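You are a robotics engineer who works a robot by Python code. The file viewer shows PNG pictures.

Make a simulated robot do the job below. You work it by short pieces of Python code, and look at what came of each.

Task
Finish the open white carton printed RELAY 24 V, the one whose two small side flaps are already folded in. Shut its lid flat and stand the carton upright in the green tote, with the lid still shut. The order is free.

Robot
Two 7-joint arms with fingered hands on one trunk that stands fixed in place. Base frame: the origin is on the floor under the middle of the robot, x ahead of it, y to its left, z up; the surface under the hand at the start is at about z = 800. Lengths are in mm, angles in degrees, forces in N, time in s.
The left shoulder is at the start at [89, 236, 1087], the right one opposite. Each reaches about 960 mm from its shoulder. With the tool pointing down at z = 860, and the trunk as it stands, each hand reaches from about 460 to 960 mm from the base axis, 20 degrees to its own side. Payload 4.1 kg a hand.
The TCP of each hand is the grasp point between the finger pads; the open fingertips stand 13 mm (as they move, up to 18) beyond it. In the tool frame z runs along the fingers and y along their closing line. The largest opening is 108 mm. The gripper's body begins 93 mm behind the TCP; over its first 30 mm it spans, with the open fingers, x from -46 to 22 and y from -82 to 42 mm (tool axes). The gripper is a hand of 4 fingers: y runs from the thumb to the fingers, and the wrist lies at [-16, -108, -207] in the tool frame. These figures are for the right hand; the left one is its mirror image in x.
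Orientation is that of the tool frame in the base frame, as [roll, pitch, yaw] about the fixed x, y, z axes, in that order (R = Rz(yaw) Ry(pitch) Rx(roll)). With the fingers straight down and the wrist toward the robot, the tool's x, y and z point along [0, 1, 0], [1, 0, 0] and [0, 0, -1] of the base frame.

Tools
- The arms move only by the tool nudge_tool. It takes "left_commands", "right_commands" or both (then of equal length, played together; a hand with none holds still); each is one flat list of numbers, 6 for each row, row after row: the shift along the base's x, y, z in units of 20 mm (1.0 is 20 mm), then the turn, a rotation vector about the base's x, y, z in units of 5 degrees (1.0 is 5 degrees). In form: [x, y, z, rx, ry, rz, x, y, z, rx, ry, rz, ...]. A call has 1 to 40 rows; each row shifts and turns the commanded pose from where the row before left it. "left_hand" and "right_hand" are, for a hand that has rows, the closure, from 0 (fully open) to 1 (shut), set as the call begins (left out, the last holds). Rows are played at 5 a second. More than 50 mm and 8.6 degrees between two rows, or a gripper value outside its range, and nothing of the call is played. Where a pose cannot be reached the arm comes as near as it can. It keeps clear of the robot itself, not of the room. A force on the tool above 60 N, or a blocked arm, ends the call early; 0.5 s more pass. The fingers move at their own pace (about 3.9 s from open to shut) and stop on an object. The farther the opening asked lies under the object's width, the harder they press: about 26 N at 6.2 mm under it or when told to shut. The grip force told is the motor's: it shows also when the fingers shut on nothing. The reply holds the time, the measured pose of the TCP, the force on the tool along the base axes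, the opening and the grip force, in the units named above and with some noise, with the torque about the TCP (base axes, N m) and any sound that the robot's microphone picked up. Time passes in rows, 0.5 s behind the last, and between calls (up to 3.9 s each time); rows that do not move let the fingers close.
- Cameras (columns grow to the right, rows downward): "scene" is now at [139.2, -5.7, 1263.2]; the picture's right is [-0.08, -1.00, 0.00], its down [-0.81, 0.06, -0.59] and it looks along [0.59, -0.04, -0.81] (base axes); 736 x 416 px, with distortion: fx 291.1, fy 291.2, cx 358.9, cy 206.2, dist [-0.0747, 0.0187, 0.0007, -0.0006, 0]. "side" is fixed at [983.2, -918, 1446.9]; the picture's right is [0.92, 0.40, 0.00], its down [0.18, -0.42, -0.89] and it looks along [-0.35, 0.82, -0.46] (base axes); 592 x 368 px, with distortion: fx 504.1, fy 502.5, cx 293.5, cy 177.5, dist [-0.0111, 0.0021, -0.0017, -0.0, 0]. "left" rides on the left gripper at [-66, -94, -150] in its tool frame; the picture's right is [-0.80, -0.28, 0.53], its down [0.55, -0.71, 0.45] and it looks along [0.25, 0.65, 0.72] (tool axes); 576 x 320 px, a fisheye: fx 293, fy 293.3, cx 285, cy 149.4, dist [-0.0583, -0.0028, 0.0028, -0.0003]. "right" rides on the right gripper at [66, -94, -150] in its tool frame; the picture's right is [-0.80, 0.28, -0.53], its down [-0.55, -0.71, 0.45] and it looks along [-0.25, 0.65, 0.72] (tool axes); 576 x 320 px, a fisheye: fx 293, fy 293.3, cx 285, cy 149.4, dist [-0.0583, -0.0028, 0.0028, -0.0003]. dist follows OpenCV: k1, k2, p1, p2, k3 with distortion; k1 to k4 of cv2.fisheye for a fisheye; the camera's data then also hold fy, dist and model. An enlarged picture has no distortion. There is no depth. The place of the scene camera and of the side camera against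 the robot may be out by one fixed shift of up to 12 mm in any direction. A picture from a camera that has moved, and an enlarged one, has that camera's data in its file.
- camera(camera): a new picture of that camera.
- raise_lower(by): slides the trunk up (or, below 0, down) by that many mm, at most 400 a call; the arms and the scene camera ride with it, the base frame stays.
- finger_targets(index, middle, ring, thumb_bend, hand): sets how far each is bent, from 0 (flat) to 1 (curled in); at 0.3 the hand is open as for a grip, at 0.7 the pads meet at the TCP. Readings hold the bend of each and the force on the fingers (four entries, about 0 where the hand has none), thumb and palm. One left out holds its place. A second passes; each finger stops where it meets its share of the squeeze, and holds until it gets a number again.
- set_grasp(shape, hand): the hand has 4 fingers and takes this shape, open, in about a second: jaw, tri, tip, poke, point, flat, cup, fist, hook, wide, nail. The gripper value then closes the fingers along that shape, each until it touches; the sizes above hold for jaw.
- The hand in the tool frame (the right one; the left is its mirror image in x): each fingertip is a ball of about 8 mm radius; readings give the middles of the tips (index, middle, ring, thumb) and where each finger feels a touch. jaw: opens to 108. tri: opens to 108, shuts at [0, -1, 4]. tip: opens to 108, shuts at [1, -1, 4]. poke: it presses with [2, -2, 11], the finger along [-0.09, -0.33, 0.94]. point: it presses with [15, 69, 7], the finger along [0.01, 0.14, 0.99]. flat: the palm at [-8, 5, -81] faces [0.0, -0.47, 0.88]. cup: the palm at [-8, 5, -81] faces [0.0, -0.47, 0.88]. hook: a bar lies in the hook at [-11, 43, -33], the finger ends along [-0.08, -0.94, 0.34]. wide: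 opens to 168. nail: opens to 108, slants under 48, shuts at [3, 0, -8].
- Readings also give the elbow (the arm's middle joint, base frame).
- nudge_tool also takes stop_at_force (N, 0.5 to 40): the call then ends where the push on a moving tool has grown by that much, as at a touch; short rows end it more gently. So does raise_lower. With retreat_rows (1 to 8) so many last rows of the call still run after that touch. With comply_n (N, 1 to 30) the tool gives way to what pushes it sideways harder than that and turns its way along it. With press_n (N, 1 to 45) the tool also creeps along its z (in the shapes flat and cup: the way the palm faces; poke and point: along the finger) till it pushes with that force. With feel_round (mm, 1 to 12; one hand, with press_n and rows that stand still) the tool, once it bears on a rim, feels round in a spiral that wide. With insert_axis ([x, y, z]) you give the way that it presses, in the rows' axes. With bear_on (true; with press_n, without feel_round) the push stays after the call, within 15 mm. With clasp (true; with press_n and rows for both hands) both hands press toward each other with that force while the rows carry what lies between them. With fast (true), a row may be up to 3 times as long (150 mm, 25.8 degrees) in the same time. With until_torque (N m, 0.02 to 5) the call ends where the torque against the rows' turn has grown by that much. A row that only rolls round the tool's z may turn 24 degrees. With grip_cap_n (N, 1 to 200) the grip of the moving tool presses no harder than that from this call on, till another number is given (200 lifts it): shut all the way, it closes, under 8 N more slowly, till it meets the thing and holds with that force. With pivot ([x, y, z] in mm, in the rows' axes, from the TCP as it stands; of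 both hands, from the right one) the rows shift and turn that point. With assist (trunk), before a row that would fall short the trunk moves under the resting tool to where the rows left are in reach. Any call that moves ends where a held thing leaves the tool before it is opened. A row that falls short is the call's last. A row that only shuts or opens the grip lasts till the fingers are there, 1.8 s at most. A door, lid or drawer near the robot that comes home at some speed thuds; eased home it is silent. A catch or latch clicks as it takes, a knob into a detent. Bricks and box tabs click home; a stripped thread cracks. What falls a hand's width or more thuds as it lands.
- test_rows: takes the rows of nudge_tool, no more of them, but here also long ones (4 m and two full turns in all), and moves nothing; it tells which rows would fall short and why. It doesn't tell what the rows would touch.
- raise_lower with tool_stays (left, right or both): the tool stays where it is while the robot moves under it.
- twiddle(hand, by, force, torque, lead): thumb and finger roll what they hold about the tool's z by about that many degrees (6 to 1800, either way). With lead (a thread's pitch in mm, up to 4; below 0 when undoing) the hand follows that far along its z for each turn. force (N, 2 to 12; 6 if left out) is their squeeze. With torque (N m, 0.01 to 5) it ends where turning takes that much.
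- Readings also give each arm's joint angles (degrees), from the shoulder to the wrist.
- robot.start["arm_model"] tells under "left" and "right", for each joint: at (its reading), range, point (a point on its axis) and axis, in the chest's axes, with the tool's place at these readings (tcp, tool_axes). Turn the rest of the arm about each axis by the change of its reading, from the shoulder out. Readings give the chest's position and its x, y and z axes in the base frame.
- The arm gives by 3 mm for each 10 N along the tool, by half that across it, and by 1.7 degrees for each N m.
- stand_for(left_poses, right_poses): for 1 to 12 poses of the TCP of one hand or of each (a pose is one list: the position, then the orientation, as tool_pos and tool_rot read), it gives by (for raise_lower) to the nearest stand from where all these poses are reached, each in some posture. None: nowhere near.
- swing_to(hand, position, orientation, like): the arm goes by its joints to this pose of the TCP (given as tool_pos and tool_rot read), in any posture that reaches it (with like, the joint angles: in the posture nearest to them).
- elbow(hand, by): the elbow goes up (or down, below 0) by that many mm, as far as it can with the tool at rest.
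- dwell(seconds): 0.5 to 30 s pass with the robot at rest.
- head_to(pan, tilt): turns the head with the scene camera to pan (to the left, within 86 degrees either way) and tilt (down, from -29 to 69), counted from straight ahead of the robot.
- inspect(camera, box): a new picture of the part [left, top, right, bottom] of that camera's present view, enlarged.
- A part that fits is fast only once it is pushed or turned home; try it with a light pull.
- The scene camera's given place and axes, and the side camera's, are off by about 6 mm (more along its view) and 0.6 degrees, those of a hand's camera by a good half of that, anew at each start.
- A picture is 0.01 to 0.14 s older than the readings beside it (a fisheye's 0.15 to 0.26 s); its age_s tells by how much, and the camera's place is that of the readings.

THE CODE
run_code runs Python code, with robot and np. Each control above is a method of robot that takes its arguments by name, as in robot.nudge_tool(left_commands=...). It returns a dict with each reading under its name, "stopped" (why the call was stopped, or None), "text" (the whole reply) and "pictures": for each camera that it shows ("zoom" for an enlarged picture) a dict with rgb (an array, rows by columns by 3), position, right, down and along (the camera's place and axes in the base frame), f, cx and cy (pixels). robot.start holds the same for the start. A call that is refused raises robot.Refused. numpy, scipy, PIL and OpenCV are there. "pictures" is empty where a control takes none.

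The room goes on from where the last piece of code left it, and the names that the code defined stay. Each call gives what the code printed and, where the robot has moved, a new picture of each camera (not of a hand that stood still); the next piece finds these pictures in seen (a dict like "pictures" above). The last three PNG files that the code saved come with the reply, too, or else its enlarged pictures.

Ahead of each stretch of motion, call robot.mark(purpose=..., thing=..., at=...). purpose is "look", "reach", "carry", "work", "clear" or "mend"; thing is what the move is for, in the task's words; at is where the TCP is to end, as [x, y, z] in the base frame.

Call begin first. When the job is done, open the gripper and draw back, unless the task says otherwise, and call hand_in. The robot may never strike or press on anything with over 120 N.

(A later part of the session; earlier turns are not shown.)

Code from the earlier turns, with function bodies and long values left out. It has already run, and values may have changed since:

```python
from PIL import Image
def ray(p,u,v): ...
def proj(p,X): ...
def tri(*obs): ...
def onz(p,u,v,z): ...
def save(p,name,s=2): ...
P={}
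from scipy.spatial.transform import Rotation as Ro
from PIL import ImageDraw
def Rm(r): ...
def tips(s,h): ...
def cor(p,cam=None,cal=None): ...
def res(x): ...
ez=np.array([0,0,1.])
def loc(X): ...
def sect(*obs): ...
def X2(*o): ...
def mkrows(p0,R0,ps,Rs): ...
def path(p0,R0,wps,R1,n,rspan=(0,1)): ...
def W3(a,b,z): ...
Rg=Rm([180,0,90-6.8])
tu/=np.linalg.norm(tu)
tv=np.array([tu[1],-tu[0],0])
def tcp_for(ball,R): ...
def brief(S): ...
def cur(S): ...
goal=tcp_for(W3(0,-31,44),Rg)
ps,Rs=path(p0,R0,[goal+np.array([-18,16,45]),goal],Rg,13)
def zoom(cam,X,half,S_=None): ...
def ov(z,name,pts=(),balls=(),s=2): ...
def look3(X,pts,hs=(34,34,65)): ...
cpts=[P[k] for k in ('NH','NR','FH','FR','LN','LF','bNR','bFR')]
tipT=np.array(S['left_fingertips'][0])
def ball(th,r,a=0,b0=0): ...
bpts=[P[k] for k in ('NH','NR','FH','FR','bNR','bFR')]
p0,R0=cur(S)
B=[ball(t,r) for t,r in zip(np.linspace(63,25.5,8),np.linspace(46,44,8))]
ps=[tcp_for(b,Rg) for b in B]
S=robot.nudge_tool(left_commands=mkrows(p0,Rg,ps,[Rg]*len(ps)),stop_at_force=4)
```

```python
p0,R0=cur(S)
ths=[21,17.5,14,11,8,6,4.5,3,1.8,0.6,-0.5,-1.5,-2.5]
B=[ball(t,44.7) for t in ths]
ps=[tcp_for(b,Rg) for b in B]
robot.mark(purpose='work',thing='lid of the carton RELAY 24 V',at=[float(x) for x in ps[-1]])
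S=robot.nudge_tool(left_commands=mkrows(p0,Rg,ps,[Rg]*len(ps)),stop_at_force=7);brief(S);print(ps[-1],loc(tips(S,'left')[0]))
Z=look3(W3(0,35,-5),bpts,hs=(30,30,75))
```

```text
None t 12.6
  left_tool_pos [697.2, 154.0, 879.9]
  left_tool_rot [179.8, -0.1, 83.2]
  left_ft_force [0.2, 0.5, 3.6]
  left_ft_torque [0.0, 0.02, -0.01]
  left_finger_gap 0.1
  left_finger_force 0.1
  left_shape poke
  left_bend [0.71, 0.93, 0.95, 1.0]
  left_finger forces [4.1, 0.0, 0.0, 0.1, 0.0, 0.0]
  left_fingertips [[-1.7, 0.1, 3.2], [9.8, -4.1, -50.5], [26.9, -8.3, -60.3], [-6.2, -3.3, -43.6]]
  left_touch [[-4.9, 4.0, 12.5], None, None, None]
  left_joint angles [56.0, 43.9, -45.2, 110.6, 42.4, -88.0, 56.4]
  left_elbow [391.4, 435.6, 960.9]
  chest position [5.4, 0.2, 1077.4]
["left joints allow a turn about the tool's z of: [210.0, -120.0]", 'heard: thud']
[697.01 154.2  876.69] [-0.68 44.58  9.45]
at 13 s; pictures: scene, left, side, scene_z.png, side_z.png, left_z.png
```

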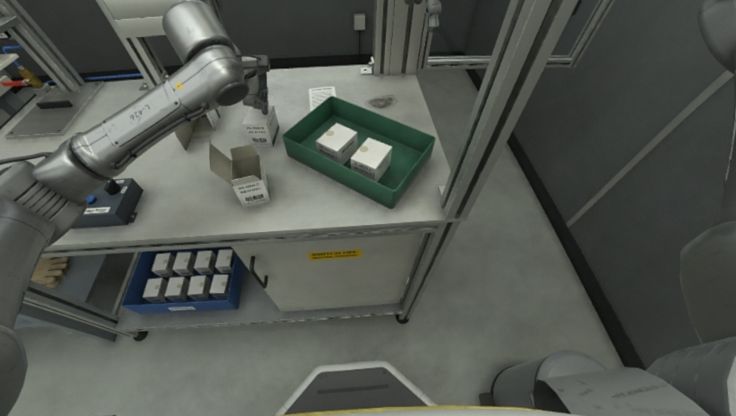

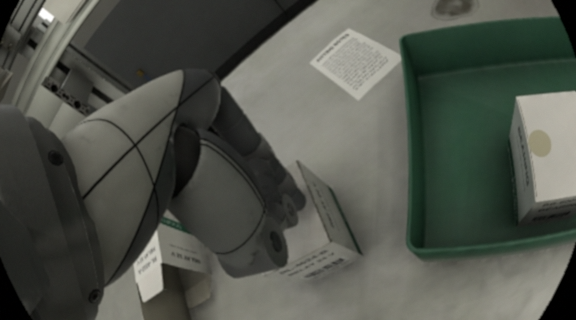

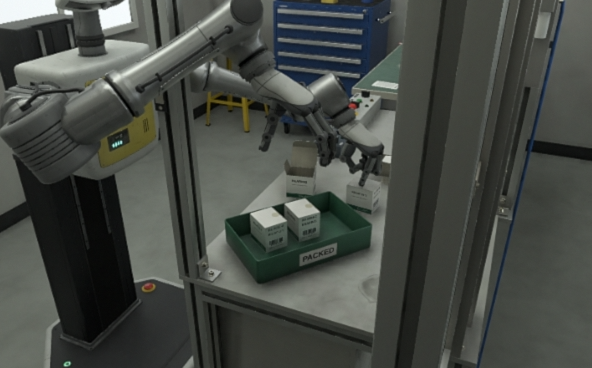

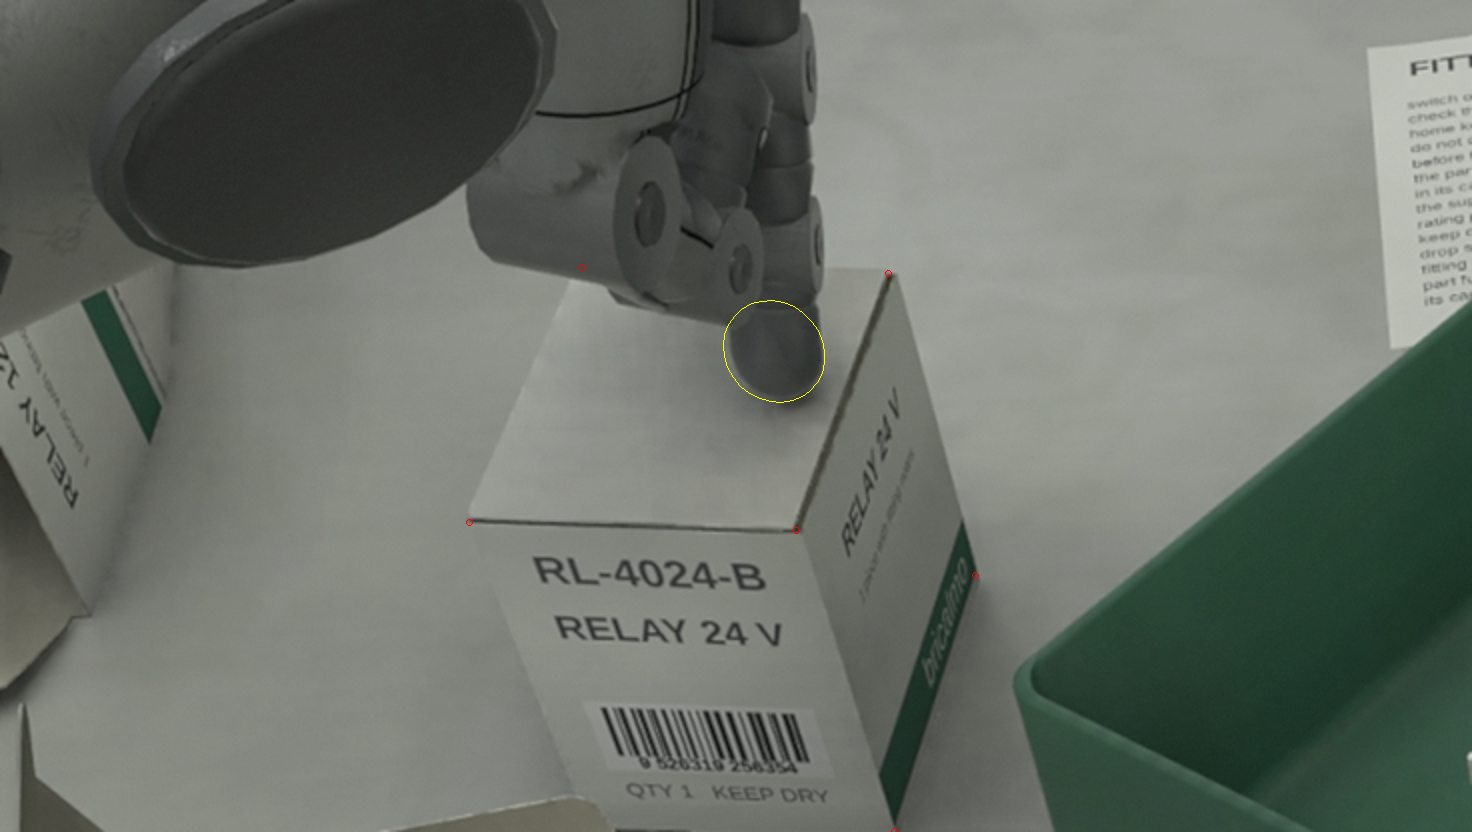

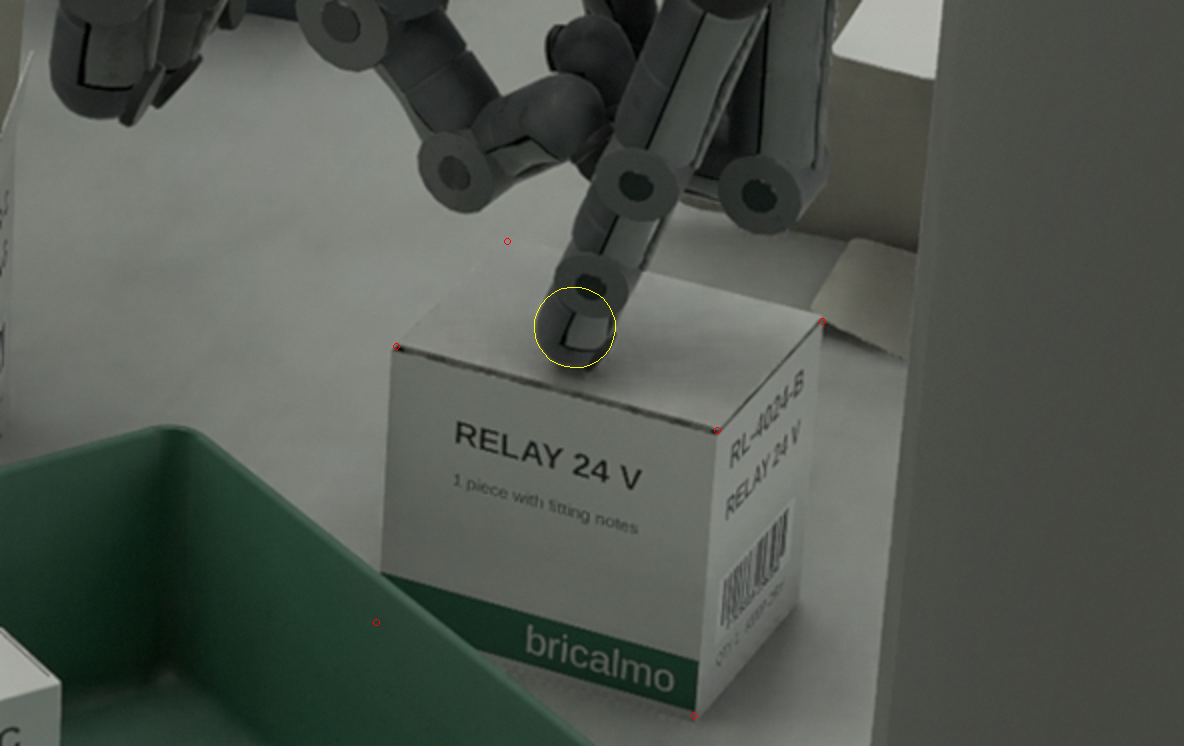

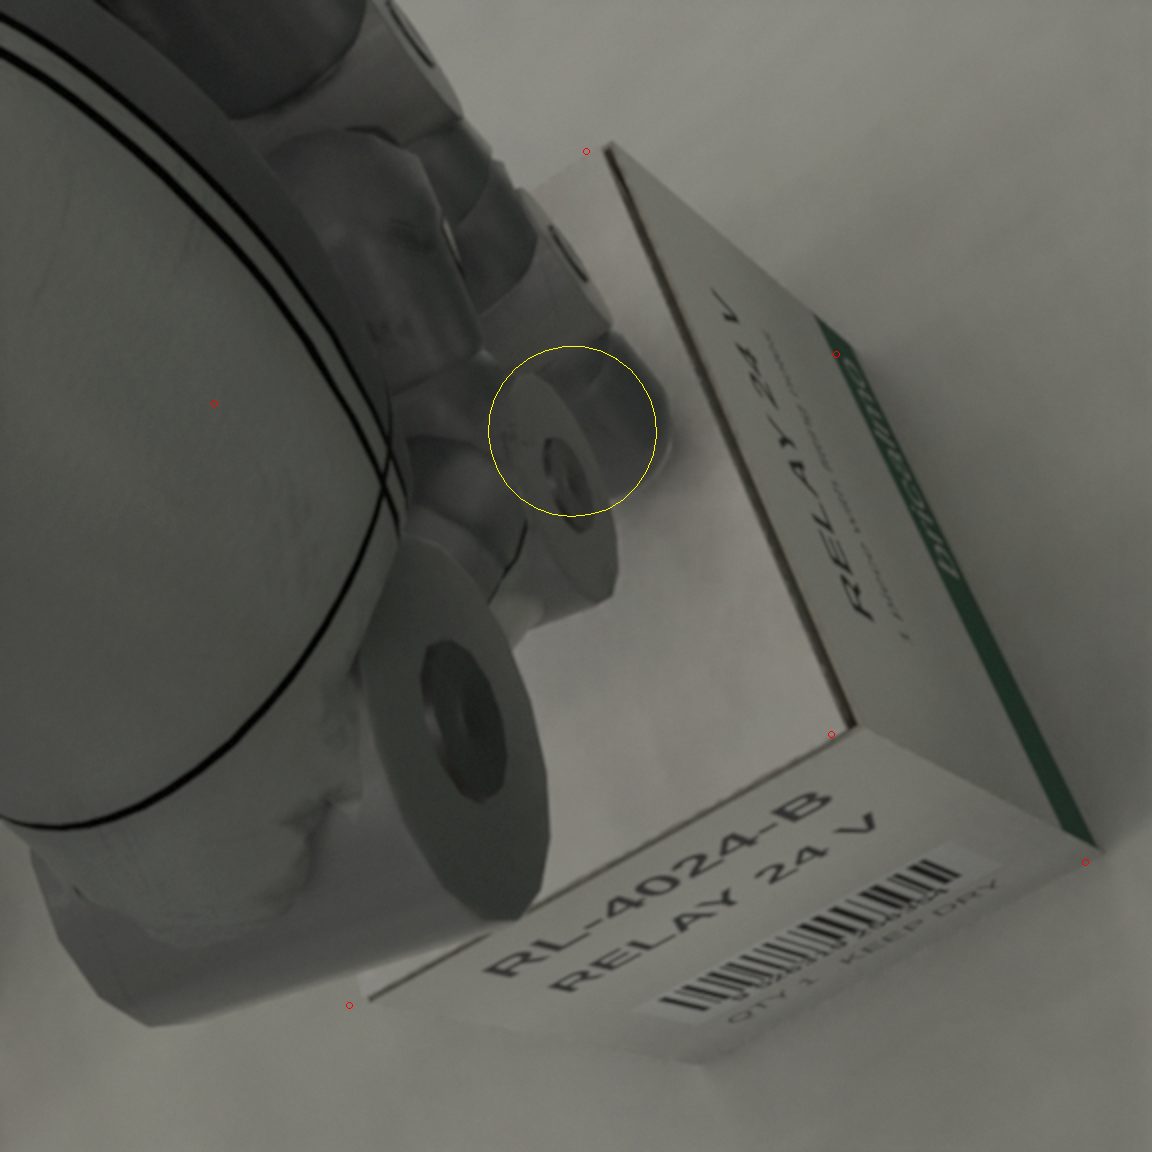

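```python
p0,R0=cur(S)
goal=W3(0,35,25)
robot.mark(purpose='reach',thing='carton RELAY 24 V',at=[float(x) for x in goal])
ps,Rs=path(p0,Rg,[p0+np.array([0,0,6]),goal],Rg,5)
S=robot.nudge_tool(left_commands=mkrows(p0,Rg,ps,Rs));brief(S);print(goal,loc(tips(S,'left')[0]))
Z=look3(W3(0,30,-10),bpts,hs=(30,30,75))
```

```text
None t 13.8
  left_tool_pos [699.3, 162.1, 889.1]
  left_tool_rot [179.9, -0.2, 83.2]
  left_ft_force [-0.6, 0.3, -0.4]
  left_ft_torque [-0.01, -0.01, 0.01]
  left_finger_gap 0.1
  left_finger_force 0.0
  left_shape poke
  left_bend [0.71, 0.93, 0.95, 1.0]
  left_finger forces [0.0, 0.1, 0.0, 0.1, 0.1, 0.0]
  left_fingertips [[-2.5, 0.7, 3.0], [9.8, -4.1, -50.5], [26.9, -8.3, -60.3], [-6.2, -3.3, -43.6]]
  left_joint angles [56.5, 44.8, -44.2, 110.6, 43.9, -88.5, 55.6]
  left_elbow [392.2, 436.8, 966.9]
  chest position [5.8, 0.3, 1077.3]
["left joints allow a turn about the tool's z of: [210.0, -150.0]"]
[698.92 161.73 892.25] [ 1.04 37.08 18.85]
at 14 s; pictures: scene, left, side, scene_z.png, side_z.png, left_z.png
```

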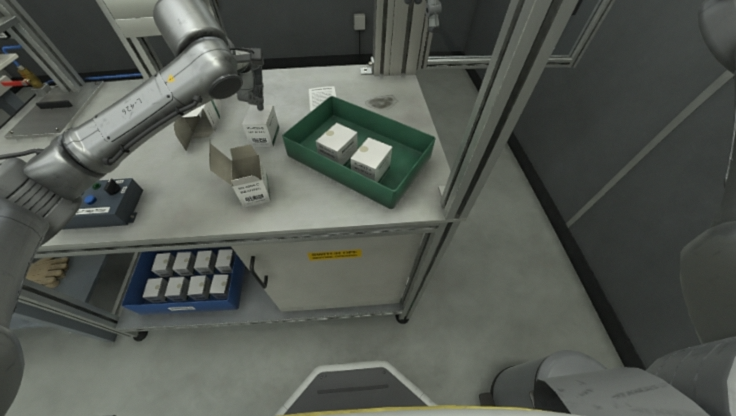

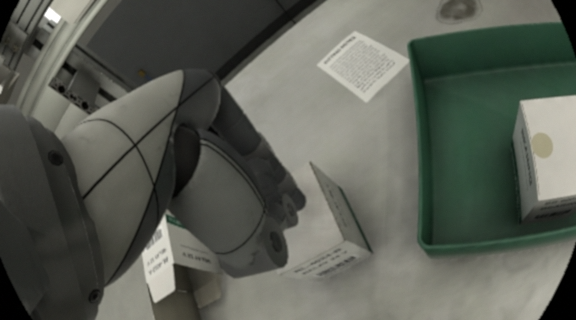

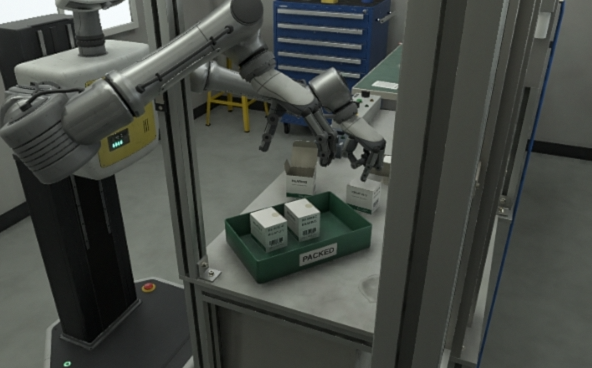

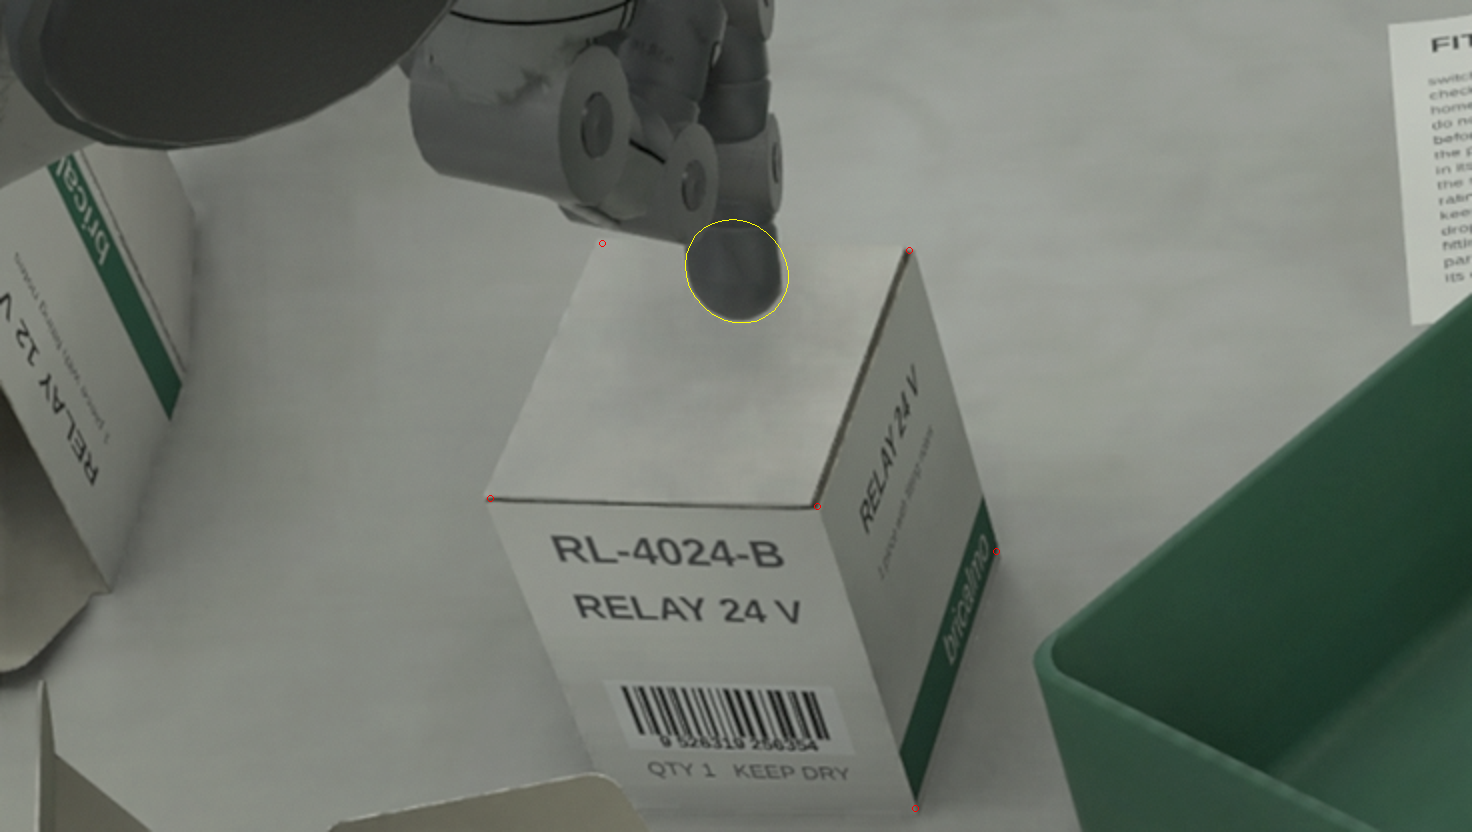

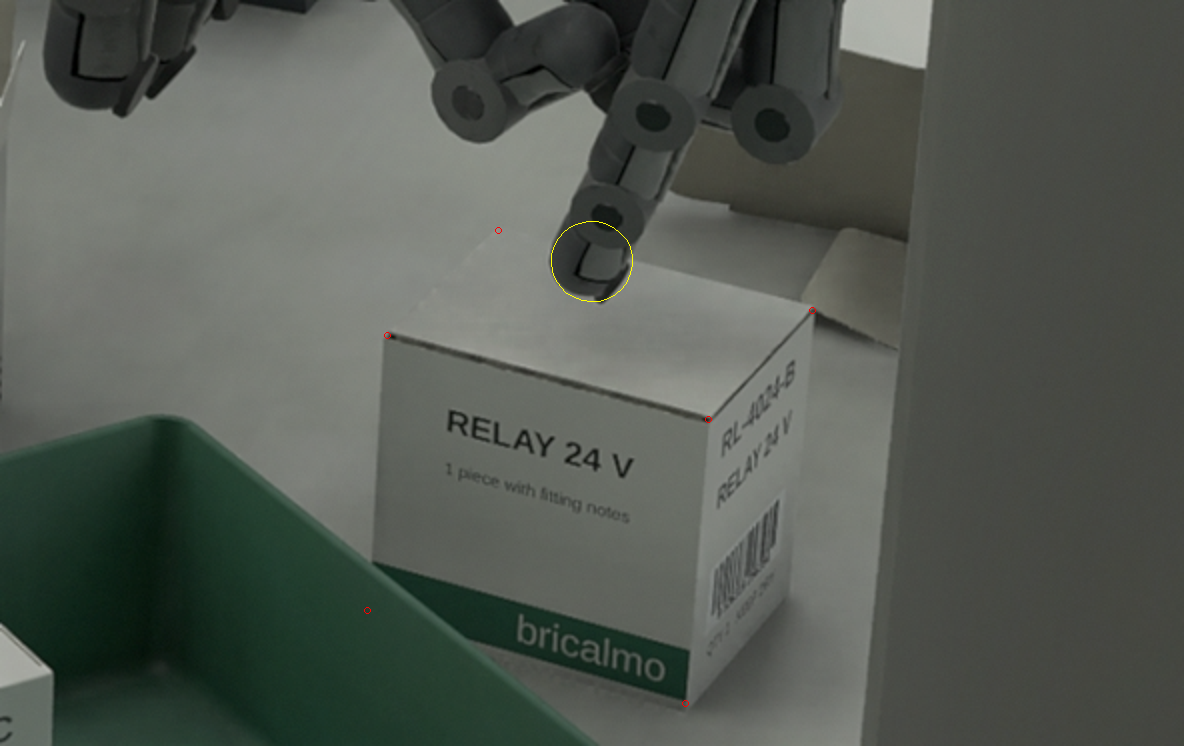

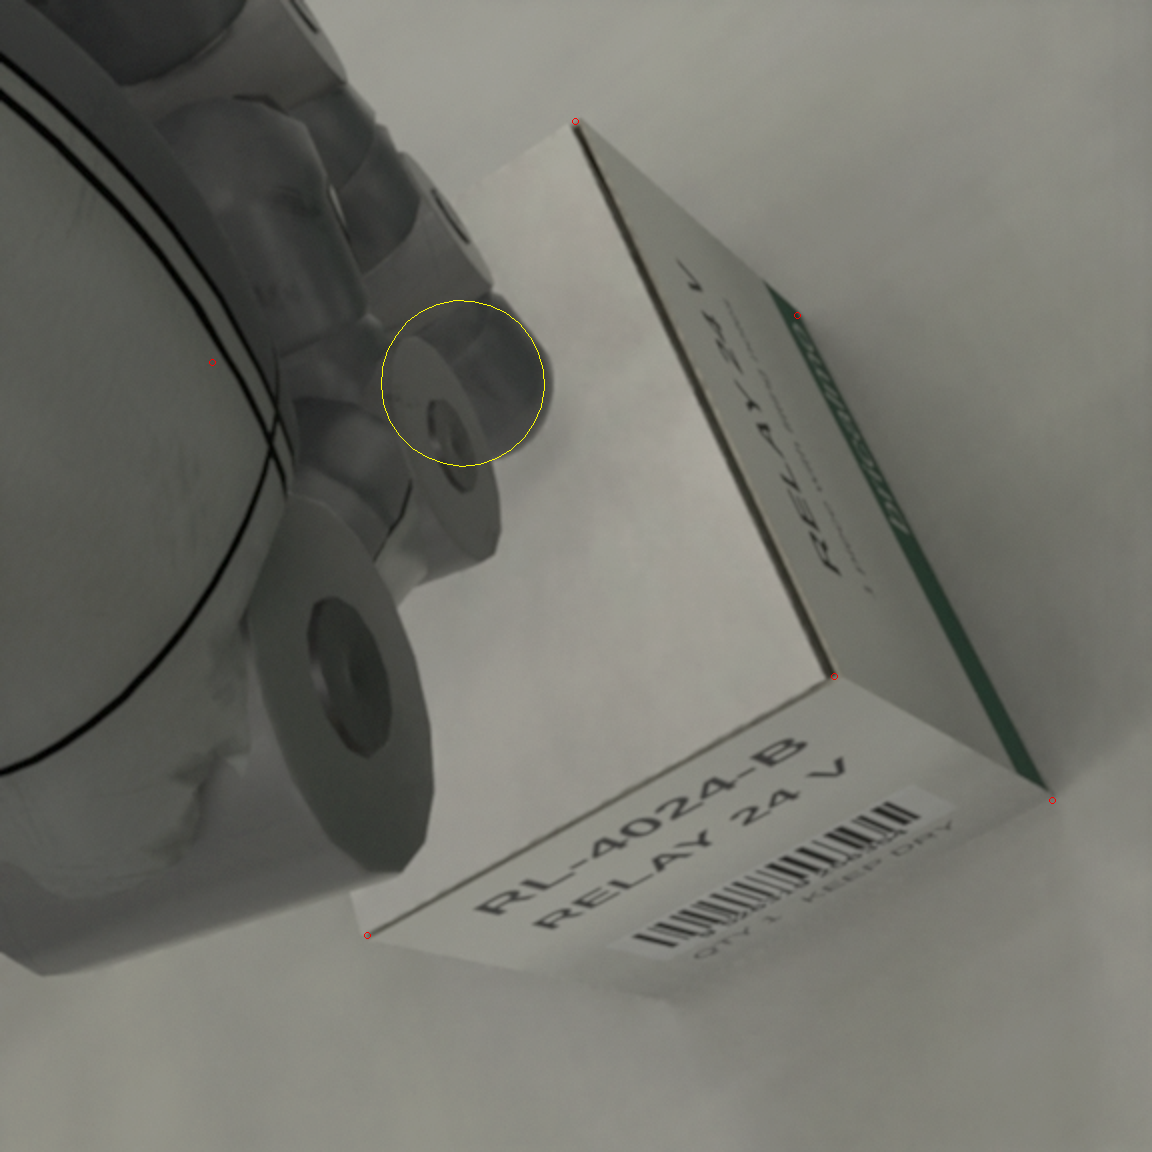

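```python
G=W3(0,35,-19)
robot.mark(purpose='reach',thing='carton RELAY 24 V',at=[float(x) for x in G])
S=robot.set_grasp(shape='jaw',hand='left');brief(S)
print([loc(t) for t in tips(S,'left')])
```

```text
None t 14.7
  left_tool_pos [699.3, 161.8, 889.1]
  left_tool_rot [179.9, -0.1, 83.2]
  left_ft_force [0.3, -0.4, -0.6]
  left_ft_torque [0.0, 0.01, 0.0]
  left_finger_gap 104.1
  left_finger_force 0.0
  left_shape jaw
  left_bend [0.31, 0.32, 0.37, 0.32]
  left_finger forces [0.0, 0.0, 0.0, 0.0, 0.1, 0.0]
  left_fingertips [[-7.6, 60.1, 4.0], [9.9, 58.2, 5.3], [28.2, 51.7, 1.8], [7.7, -56.9, 3.5]]
  left_joint angles [56.5, 44.8, -44.2, 110.6, 43.8, -88.5, 55.6]
  left_elbow [392.2, 436.8, 966.9]
  chest position [5.9, 0.2, 1077.4]
[]
[array([60.48, 42.49, 17.95]), array([58.58, 24.99, 16.67]), array([52.08,  6.69, 20.19]), array([-56.52,  27.18,  18.27])]
at 15 s; pictures: scene, left, side
```

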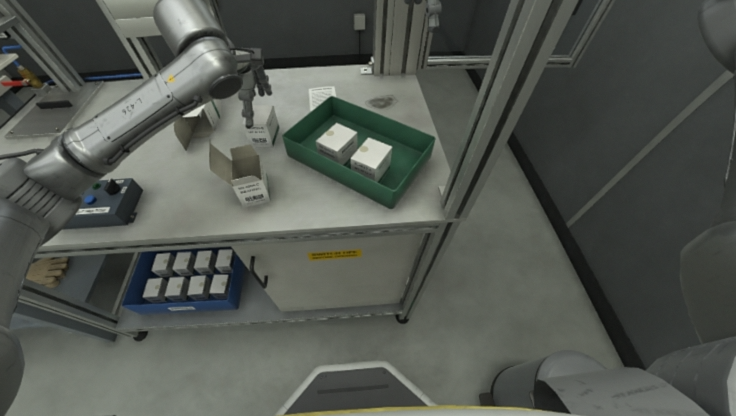

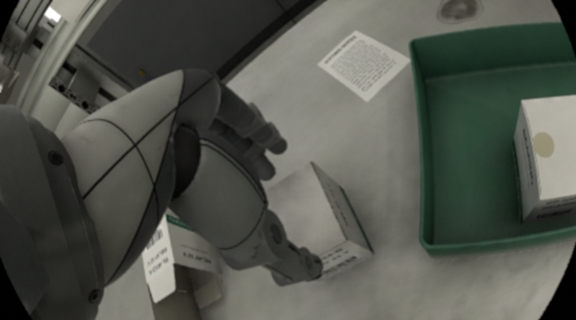

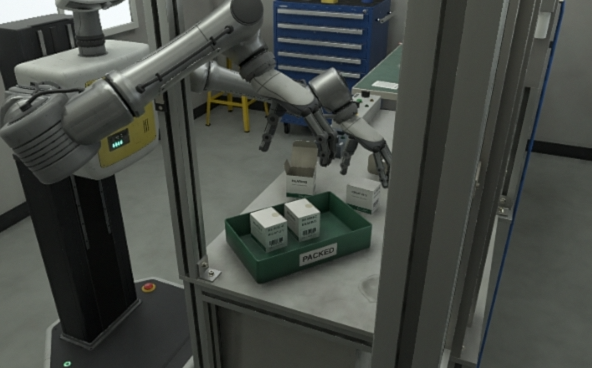

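```python
p0,R0=cur(S)
G=W3(0,35.5,-19)
robot.mark(purpose='reach',thing='carton RELAY 24 V',at=[float(x) for x in G])
ps,Rs=path(p0,Rg,[G],Rg,6)
S=robot.nudge_tool(left_commands=mkrows(p0,Rg,ps,Rs),left_hand=0.14);brief(S)
if S['stopped'] is None and max(S['left_finger forces'])<1:
    S=robot.nudge_tool(left_commands=[0.]*6,left_hand=1.0,grip_cap_n=8);brief(S)
print([loc(t) for t in tips(S,'left')])
Z=look3(W3(0,27,-15),bpts,hs=(40,40,90))
```

```text
None t 16.4
  left_tool_pos [699.8, 161.2, 849.5]
  left_tool_rot [179.9, -0.2, 83.2]
  left_ft_force [-0.1, 0.2, 0.6]
  left_ft_torque [0.02, 0.0, 0.02]
  left_finger_gap 95.3
  left_finger_force 0.0
  left_shape jaw
  left_bend [0.34, 0.36, 0.36, 0.37]
  left_finger forces [0.0, 0.0, 0.1, 0.0, 0.0, 0.0]
  left_fingertips [[-8.7, 52.2, 5.7], [10.3, 54.1, 3.3], [28.1, 53.8, -0.6], [6.5, -52.7, 3.4]]
  left_joint angles [53.1, 43.8, -46.0, 109.6, 39.9, -85.2, 55.6]
  left_elbow [383.8, 437.9, 944.3]
  chest position [5.8, 0.2, 1077.4]
["left joints allow a turn about the tool's z of: [210.0, -120.0]"]
None t 18.9
  left_tool_pos [699.8, 161.3, 849.4]
  left_tool_rot [179.9, -0.2, 83.2]
  left_ft_force [0.6, 0.1, 0.5]
  left_mean force [0.02, 0.03, 0.04]
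  left_ft_torque [-0.03, 0.0, 0.03]
  left_finger_gap 83.1
  left_finger_force 8.3
  left_shape jaw
  left_bend [0.34, 0.52, 0.46, 0.38]
  left_finger forces [0.1, 4.5, 0.0, 0.0, 4.5, 0.0]
  left_fingertips [[-8.2, 53.3, 5.8], [10.1, 32.9, 4.1], [26.2, 39.0, 0.2], [6.4, -48.7, 3.3]]
  left_touch [None, [10.5, 27.0, 4.1], None, [5.9, -43.6, 3.0]]
  left_joint angles [53.0, 43.8, -46.0, 109.6, 39.9, -85.2, 55.6]
  left_elbow [383.8, 437.9, 944.3]
  chest position [5.9, 0.2, 1077.3]
["left joints allow a turn about the tool's z of: [210.0, -120.0]"]
[array([ 54.24,  43.51, -23.58]), array([ 33.84,  25.22, -21.85]), array([ 39.93,   9.13, -17.89]), array([-47.77,  28.91, -21.21])]
at 19 s; pictures: scene, left, side, scene_z.png, side_z.png, left_z.png
```

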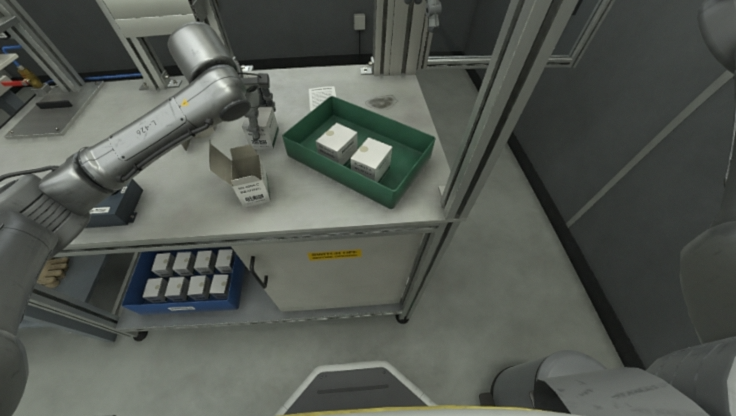

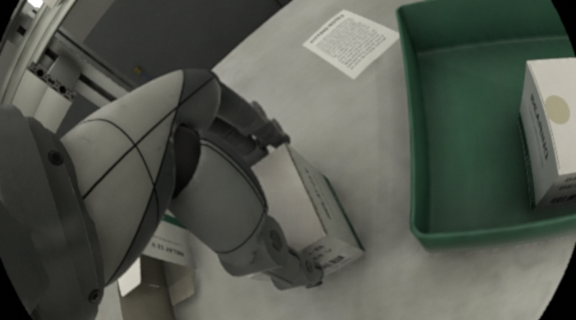

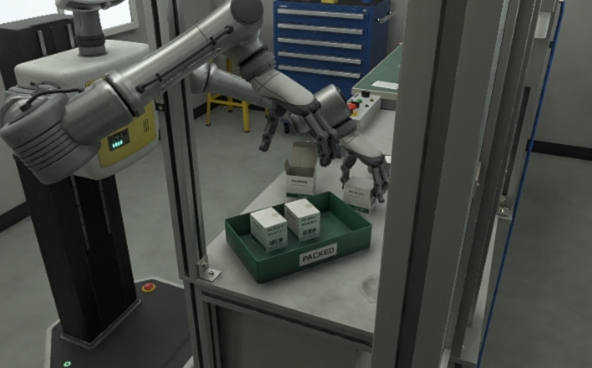

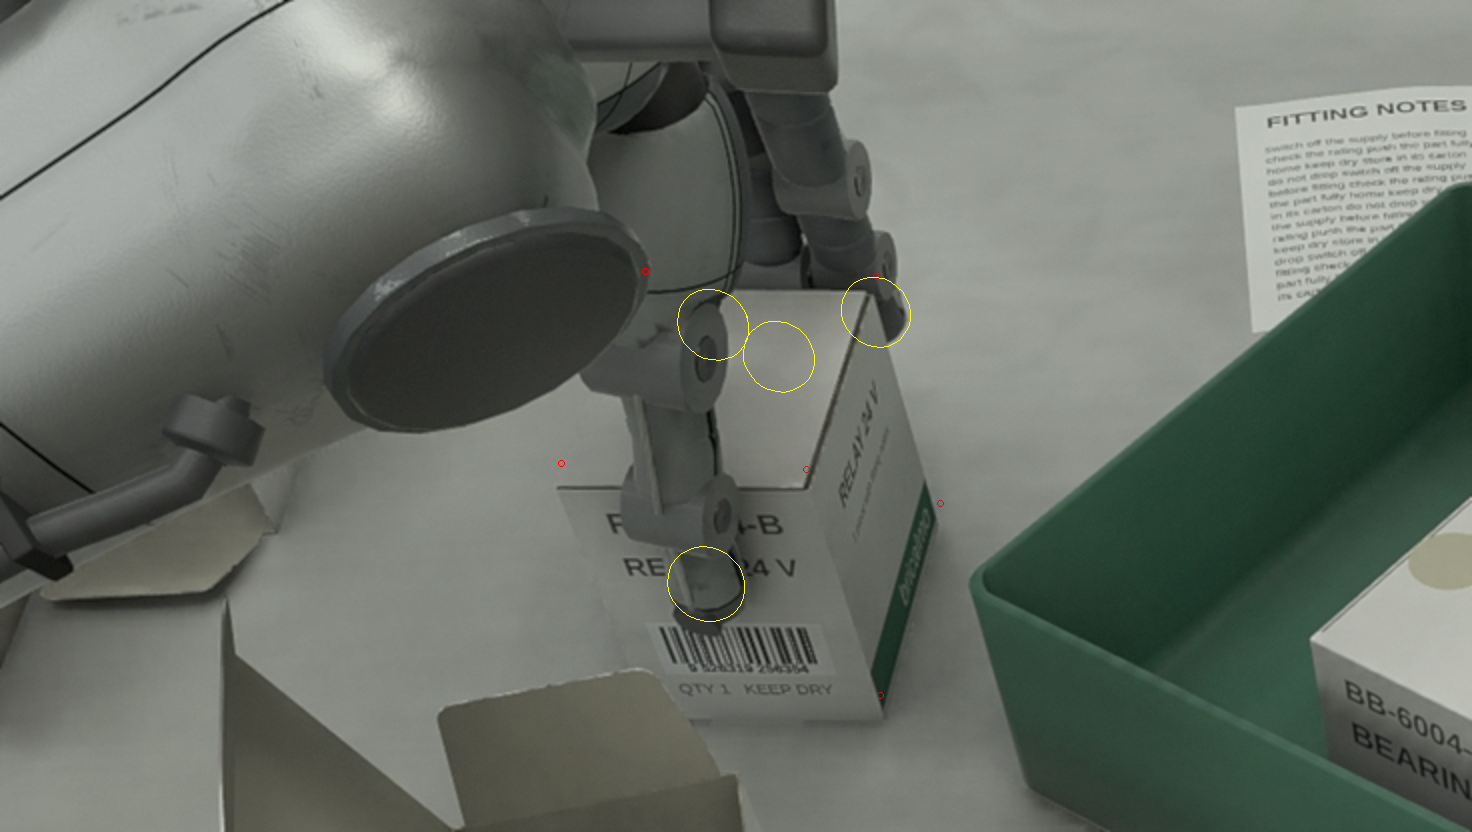

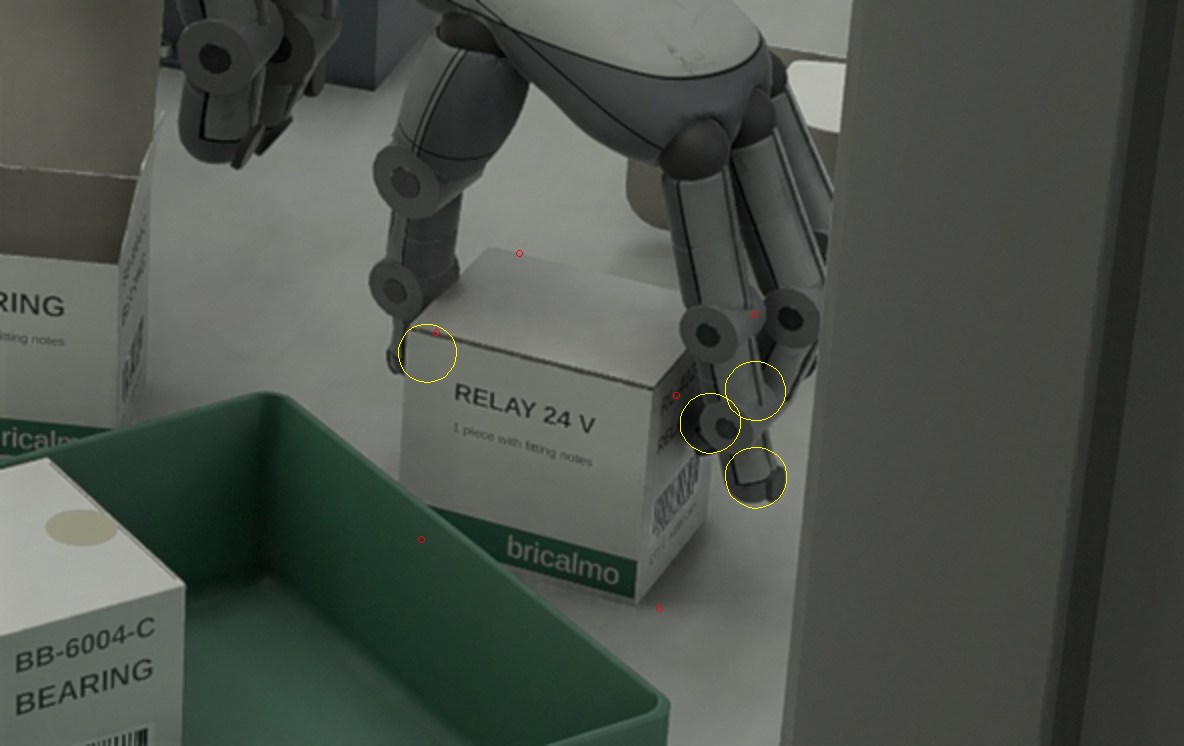

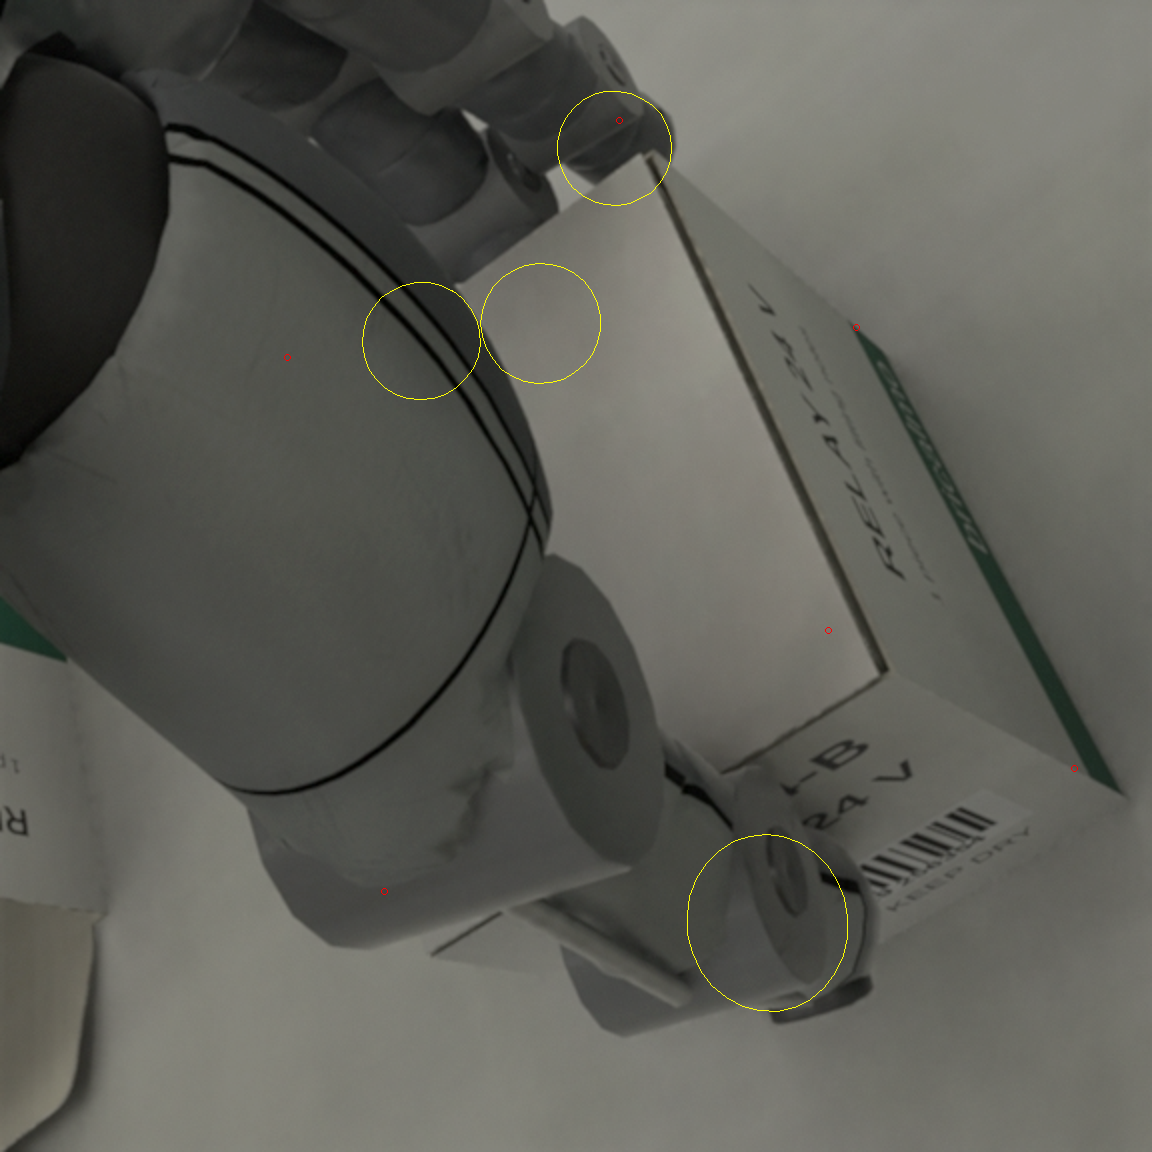

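```python
def X1(*o): return [(p,u/2-.25,v/2-.25) for p,u,v in o]
nr=tri(*X1((Z['scene'],807,490),(Z['side'],410,328)))[0];fr=tri(*X1((Z['scene'],875,292),(Z['side'],653,387)))[0]
d=fr-nr;d[2]=0;d/=np.linalg.norm(d);cyaw=np.degrees(np.arctan2(d[1],d[0]))
cc=(nr+fr)/2+27*np.array([-d[1],d[0],0])
p0,R0=cur(S);cT=Rg.T@(cc-p0);print(nr,fr,cyaw,cT)
tyaw=np.degrees(np.arctan2(tu[1],tu[0]))
Rt=Ro.from_euler('z',tyaw-cyaw,degrees=True).as_matrix()@Rg
spot=P['tote NL']+86*tu+41.5*tv
place=spot-Rt@cT;place[2]=p0[2]+3
over=place+np.array([0,0,68]);print(place,tyaw-cyaw)
assert abs(cT[0]-8)<4 and abs(cT[1]+8)<4 and abs(cyaw+6)<4
robot.mark(purpose='carry',thing='carton RELAY 24 V to the green tote',at=[float(x) for x in place])
dxy=over-p0;dxy[2]=0
wps=[p0+np.array([0,0,25]),p0+0.03*dxy+np.array([0,0,55]),p0+0.17*dxy+np.array([0,0,78]),p0+0.5*dxy+np.array([0,0,86]),p0+0.88*dxy+np.array([0,0,82]),over]
ps,Rs=path(p0,Rg,wps,Rt,20,rspan=(0.2,0.97))
S=robot.nudge_tool(left_commands=mkrows(p0,Rg,ps,Rs));brief(S)
def cpred(S):
    p,R=cur(S);D=R@Rg.T;c=p+R@cT;a=D@d;b=np.cross(a,D@ez)
    return [c+sa*34.6*a+sb*27*b-h*(D@ez) for sa in(-1,1) for sb in(-1,1) for h in(0,64.4)]
Z=look3(np.r_[spot[:2],880],cpred(S)+[P['tote NL'],P['tote FL'],P['T1a'],P['T1b']],hs=(55,55,110))
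```

```text
[655.1 146.3 867.6] [724.1 138.6 868.5] -6.367531864486864 [  7.07  -8.1  -18.65]
[673.16  14.09 852.4 ] -31.872958621836368
None t 23.4
  left_tool_pos [672.7, 13.5, 918.7]
  left_tool_rot [-179.8, 0.1, 51.5]
  left_ft_force [1.3, 0.2, -0.5]
  left_ft_torque [0.01, 0.02, 0.03]
  left_finger_gap 83.1
  left_finger_force 8.2
  left_shape jaw
  left_bend [0.35, 0.52, 0.47, 0.38]
  left_finger forces [0.0, 4.8, 0.0, 0.1, 4.8, 0.0]
  left_fingertips [[-8.3, 51.8, 6.0], [10.2, 31.9, 5.0], [27.0, 39.0, 0.0], [6.4, -48.7, 3.3]]
  left_touch [None, [9.1, 26.9, 4.3], None, [5.7, -43.5, 3.2]]
  left_joint angles [65.5, 34.8, -46.7, 107.1, 56.0, -82.2, 35.6]
  left_elbow [437.9, 364.6, 987.6]
  chest position [4.3, -1.3, 1075.7]
["left joints allow a turn about the tool's z of: [130.0, -120.0]"]
at 23 s; pictures: scene, left, side, scene_z.png, side_z.png, left_z.png
```

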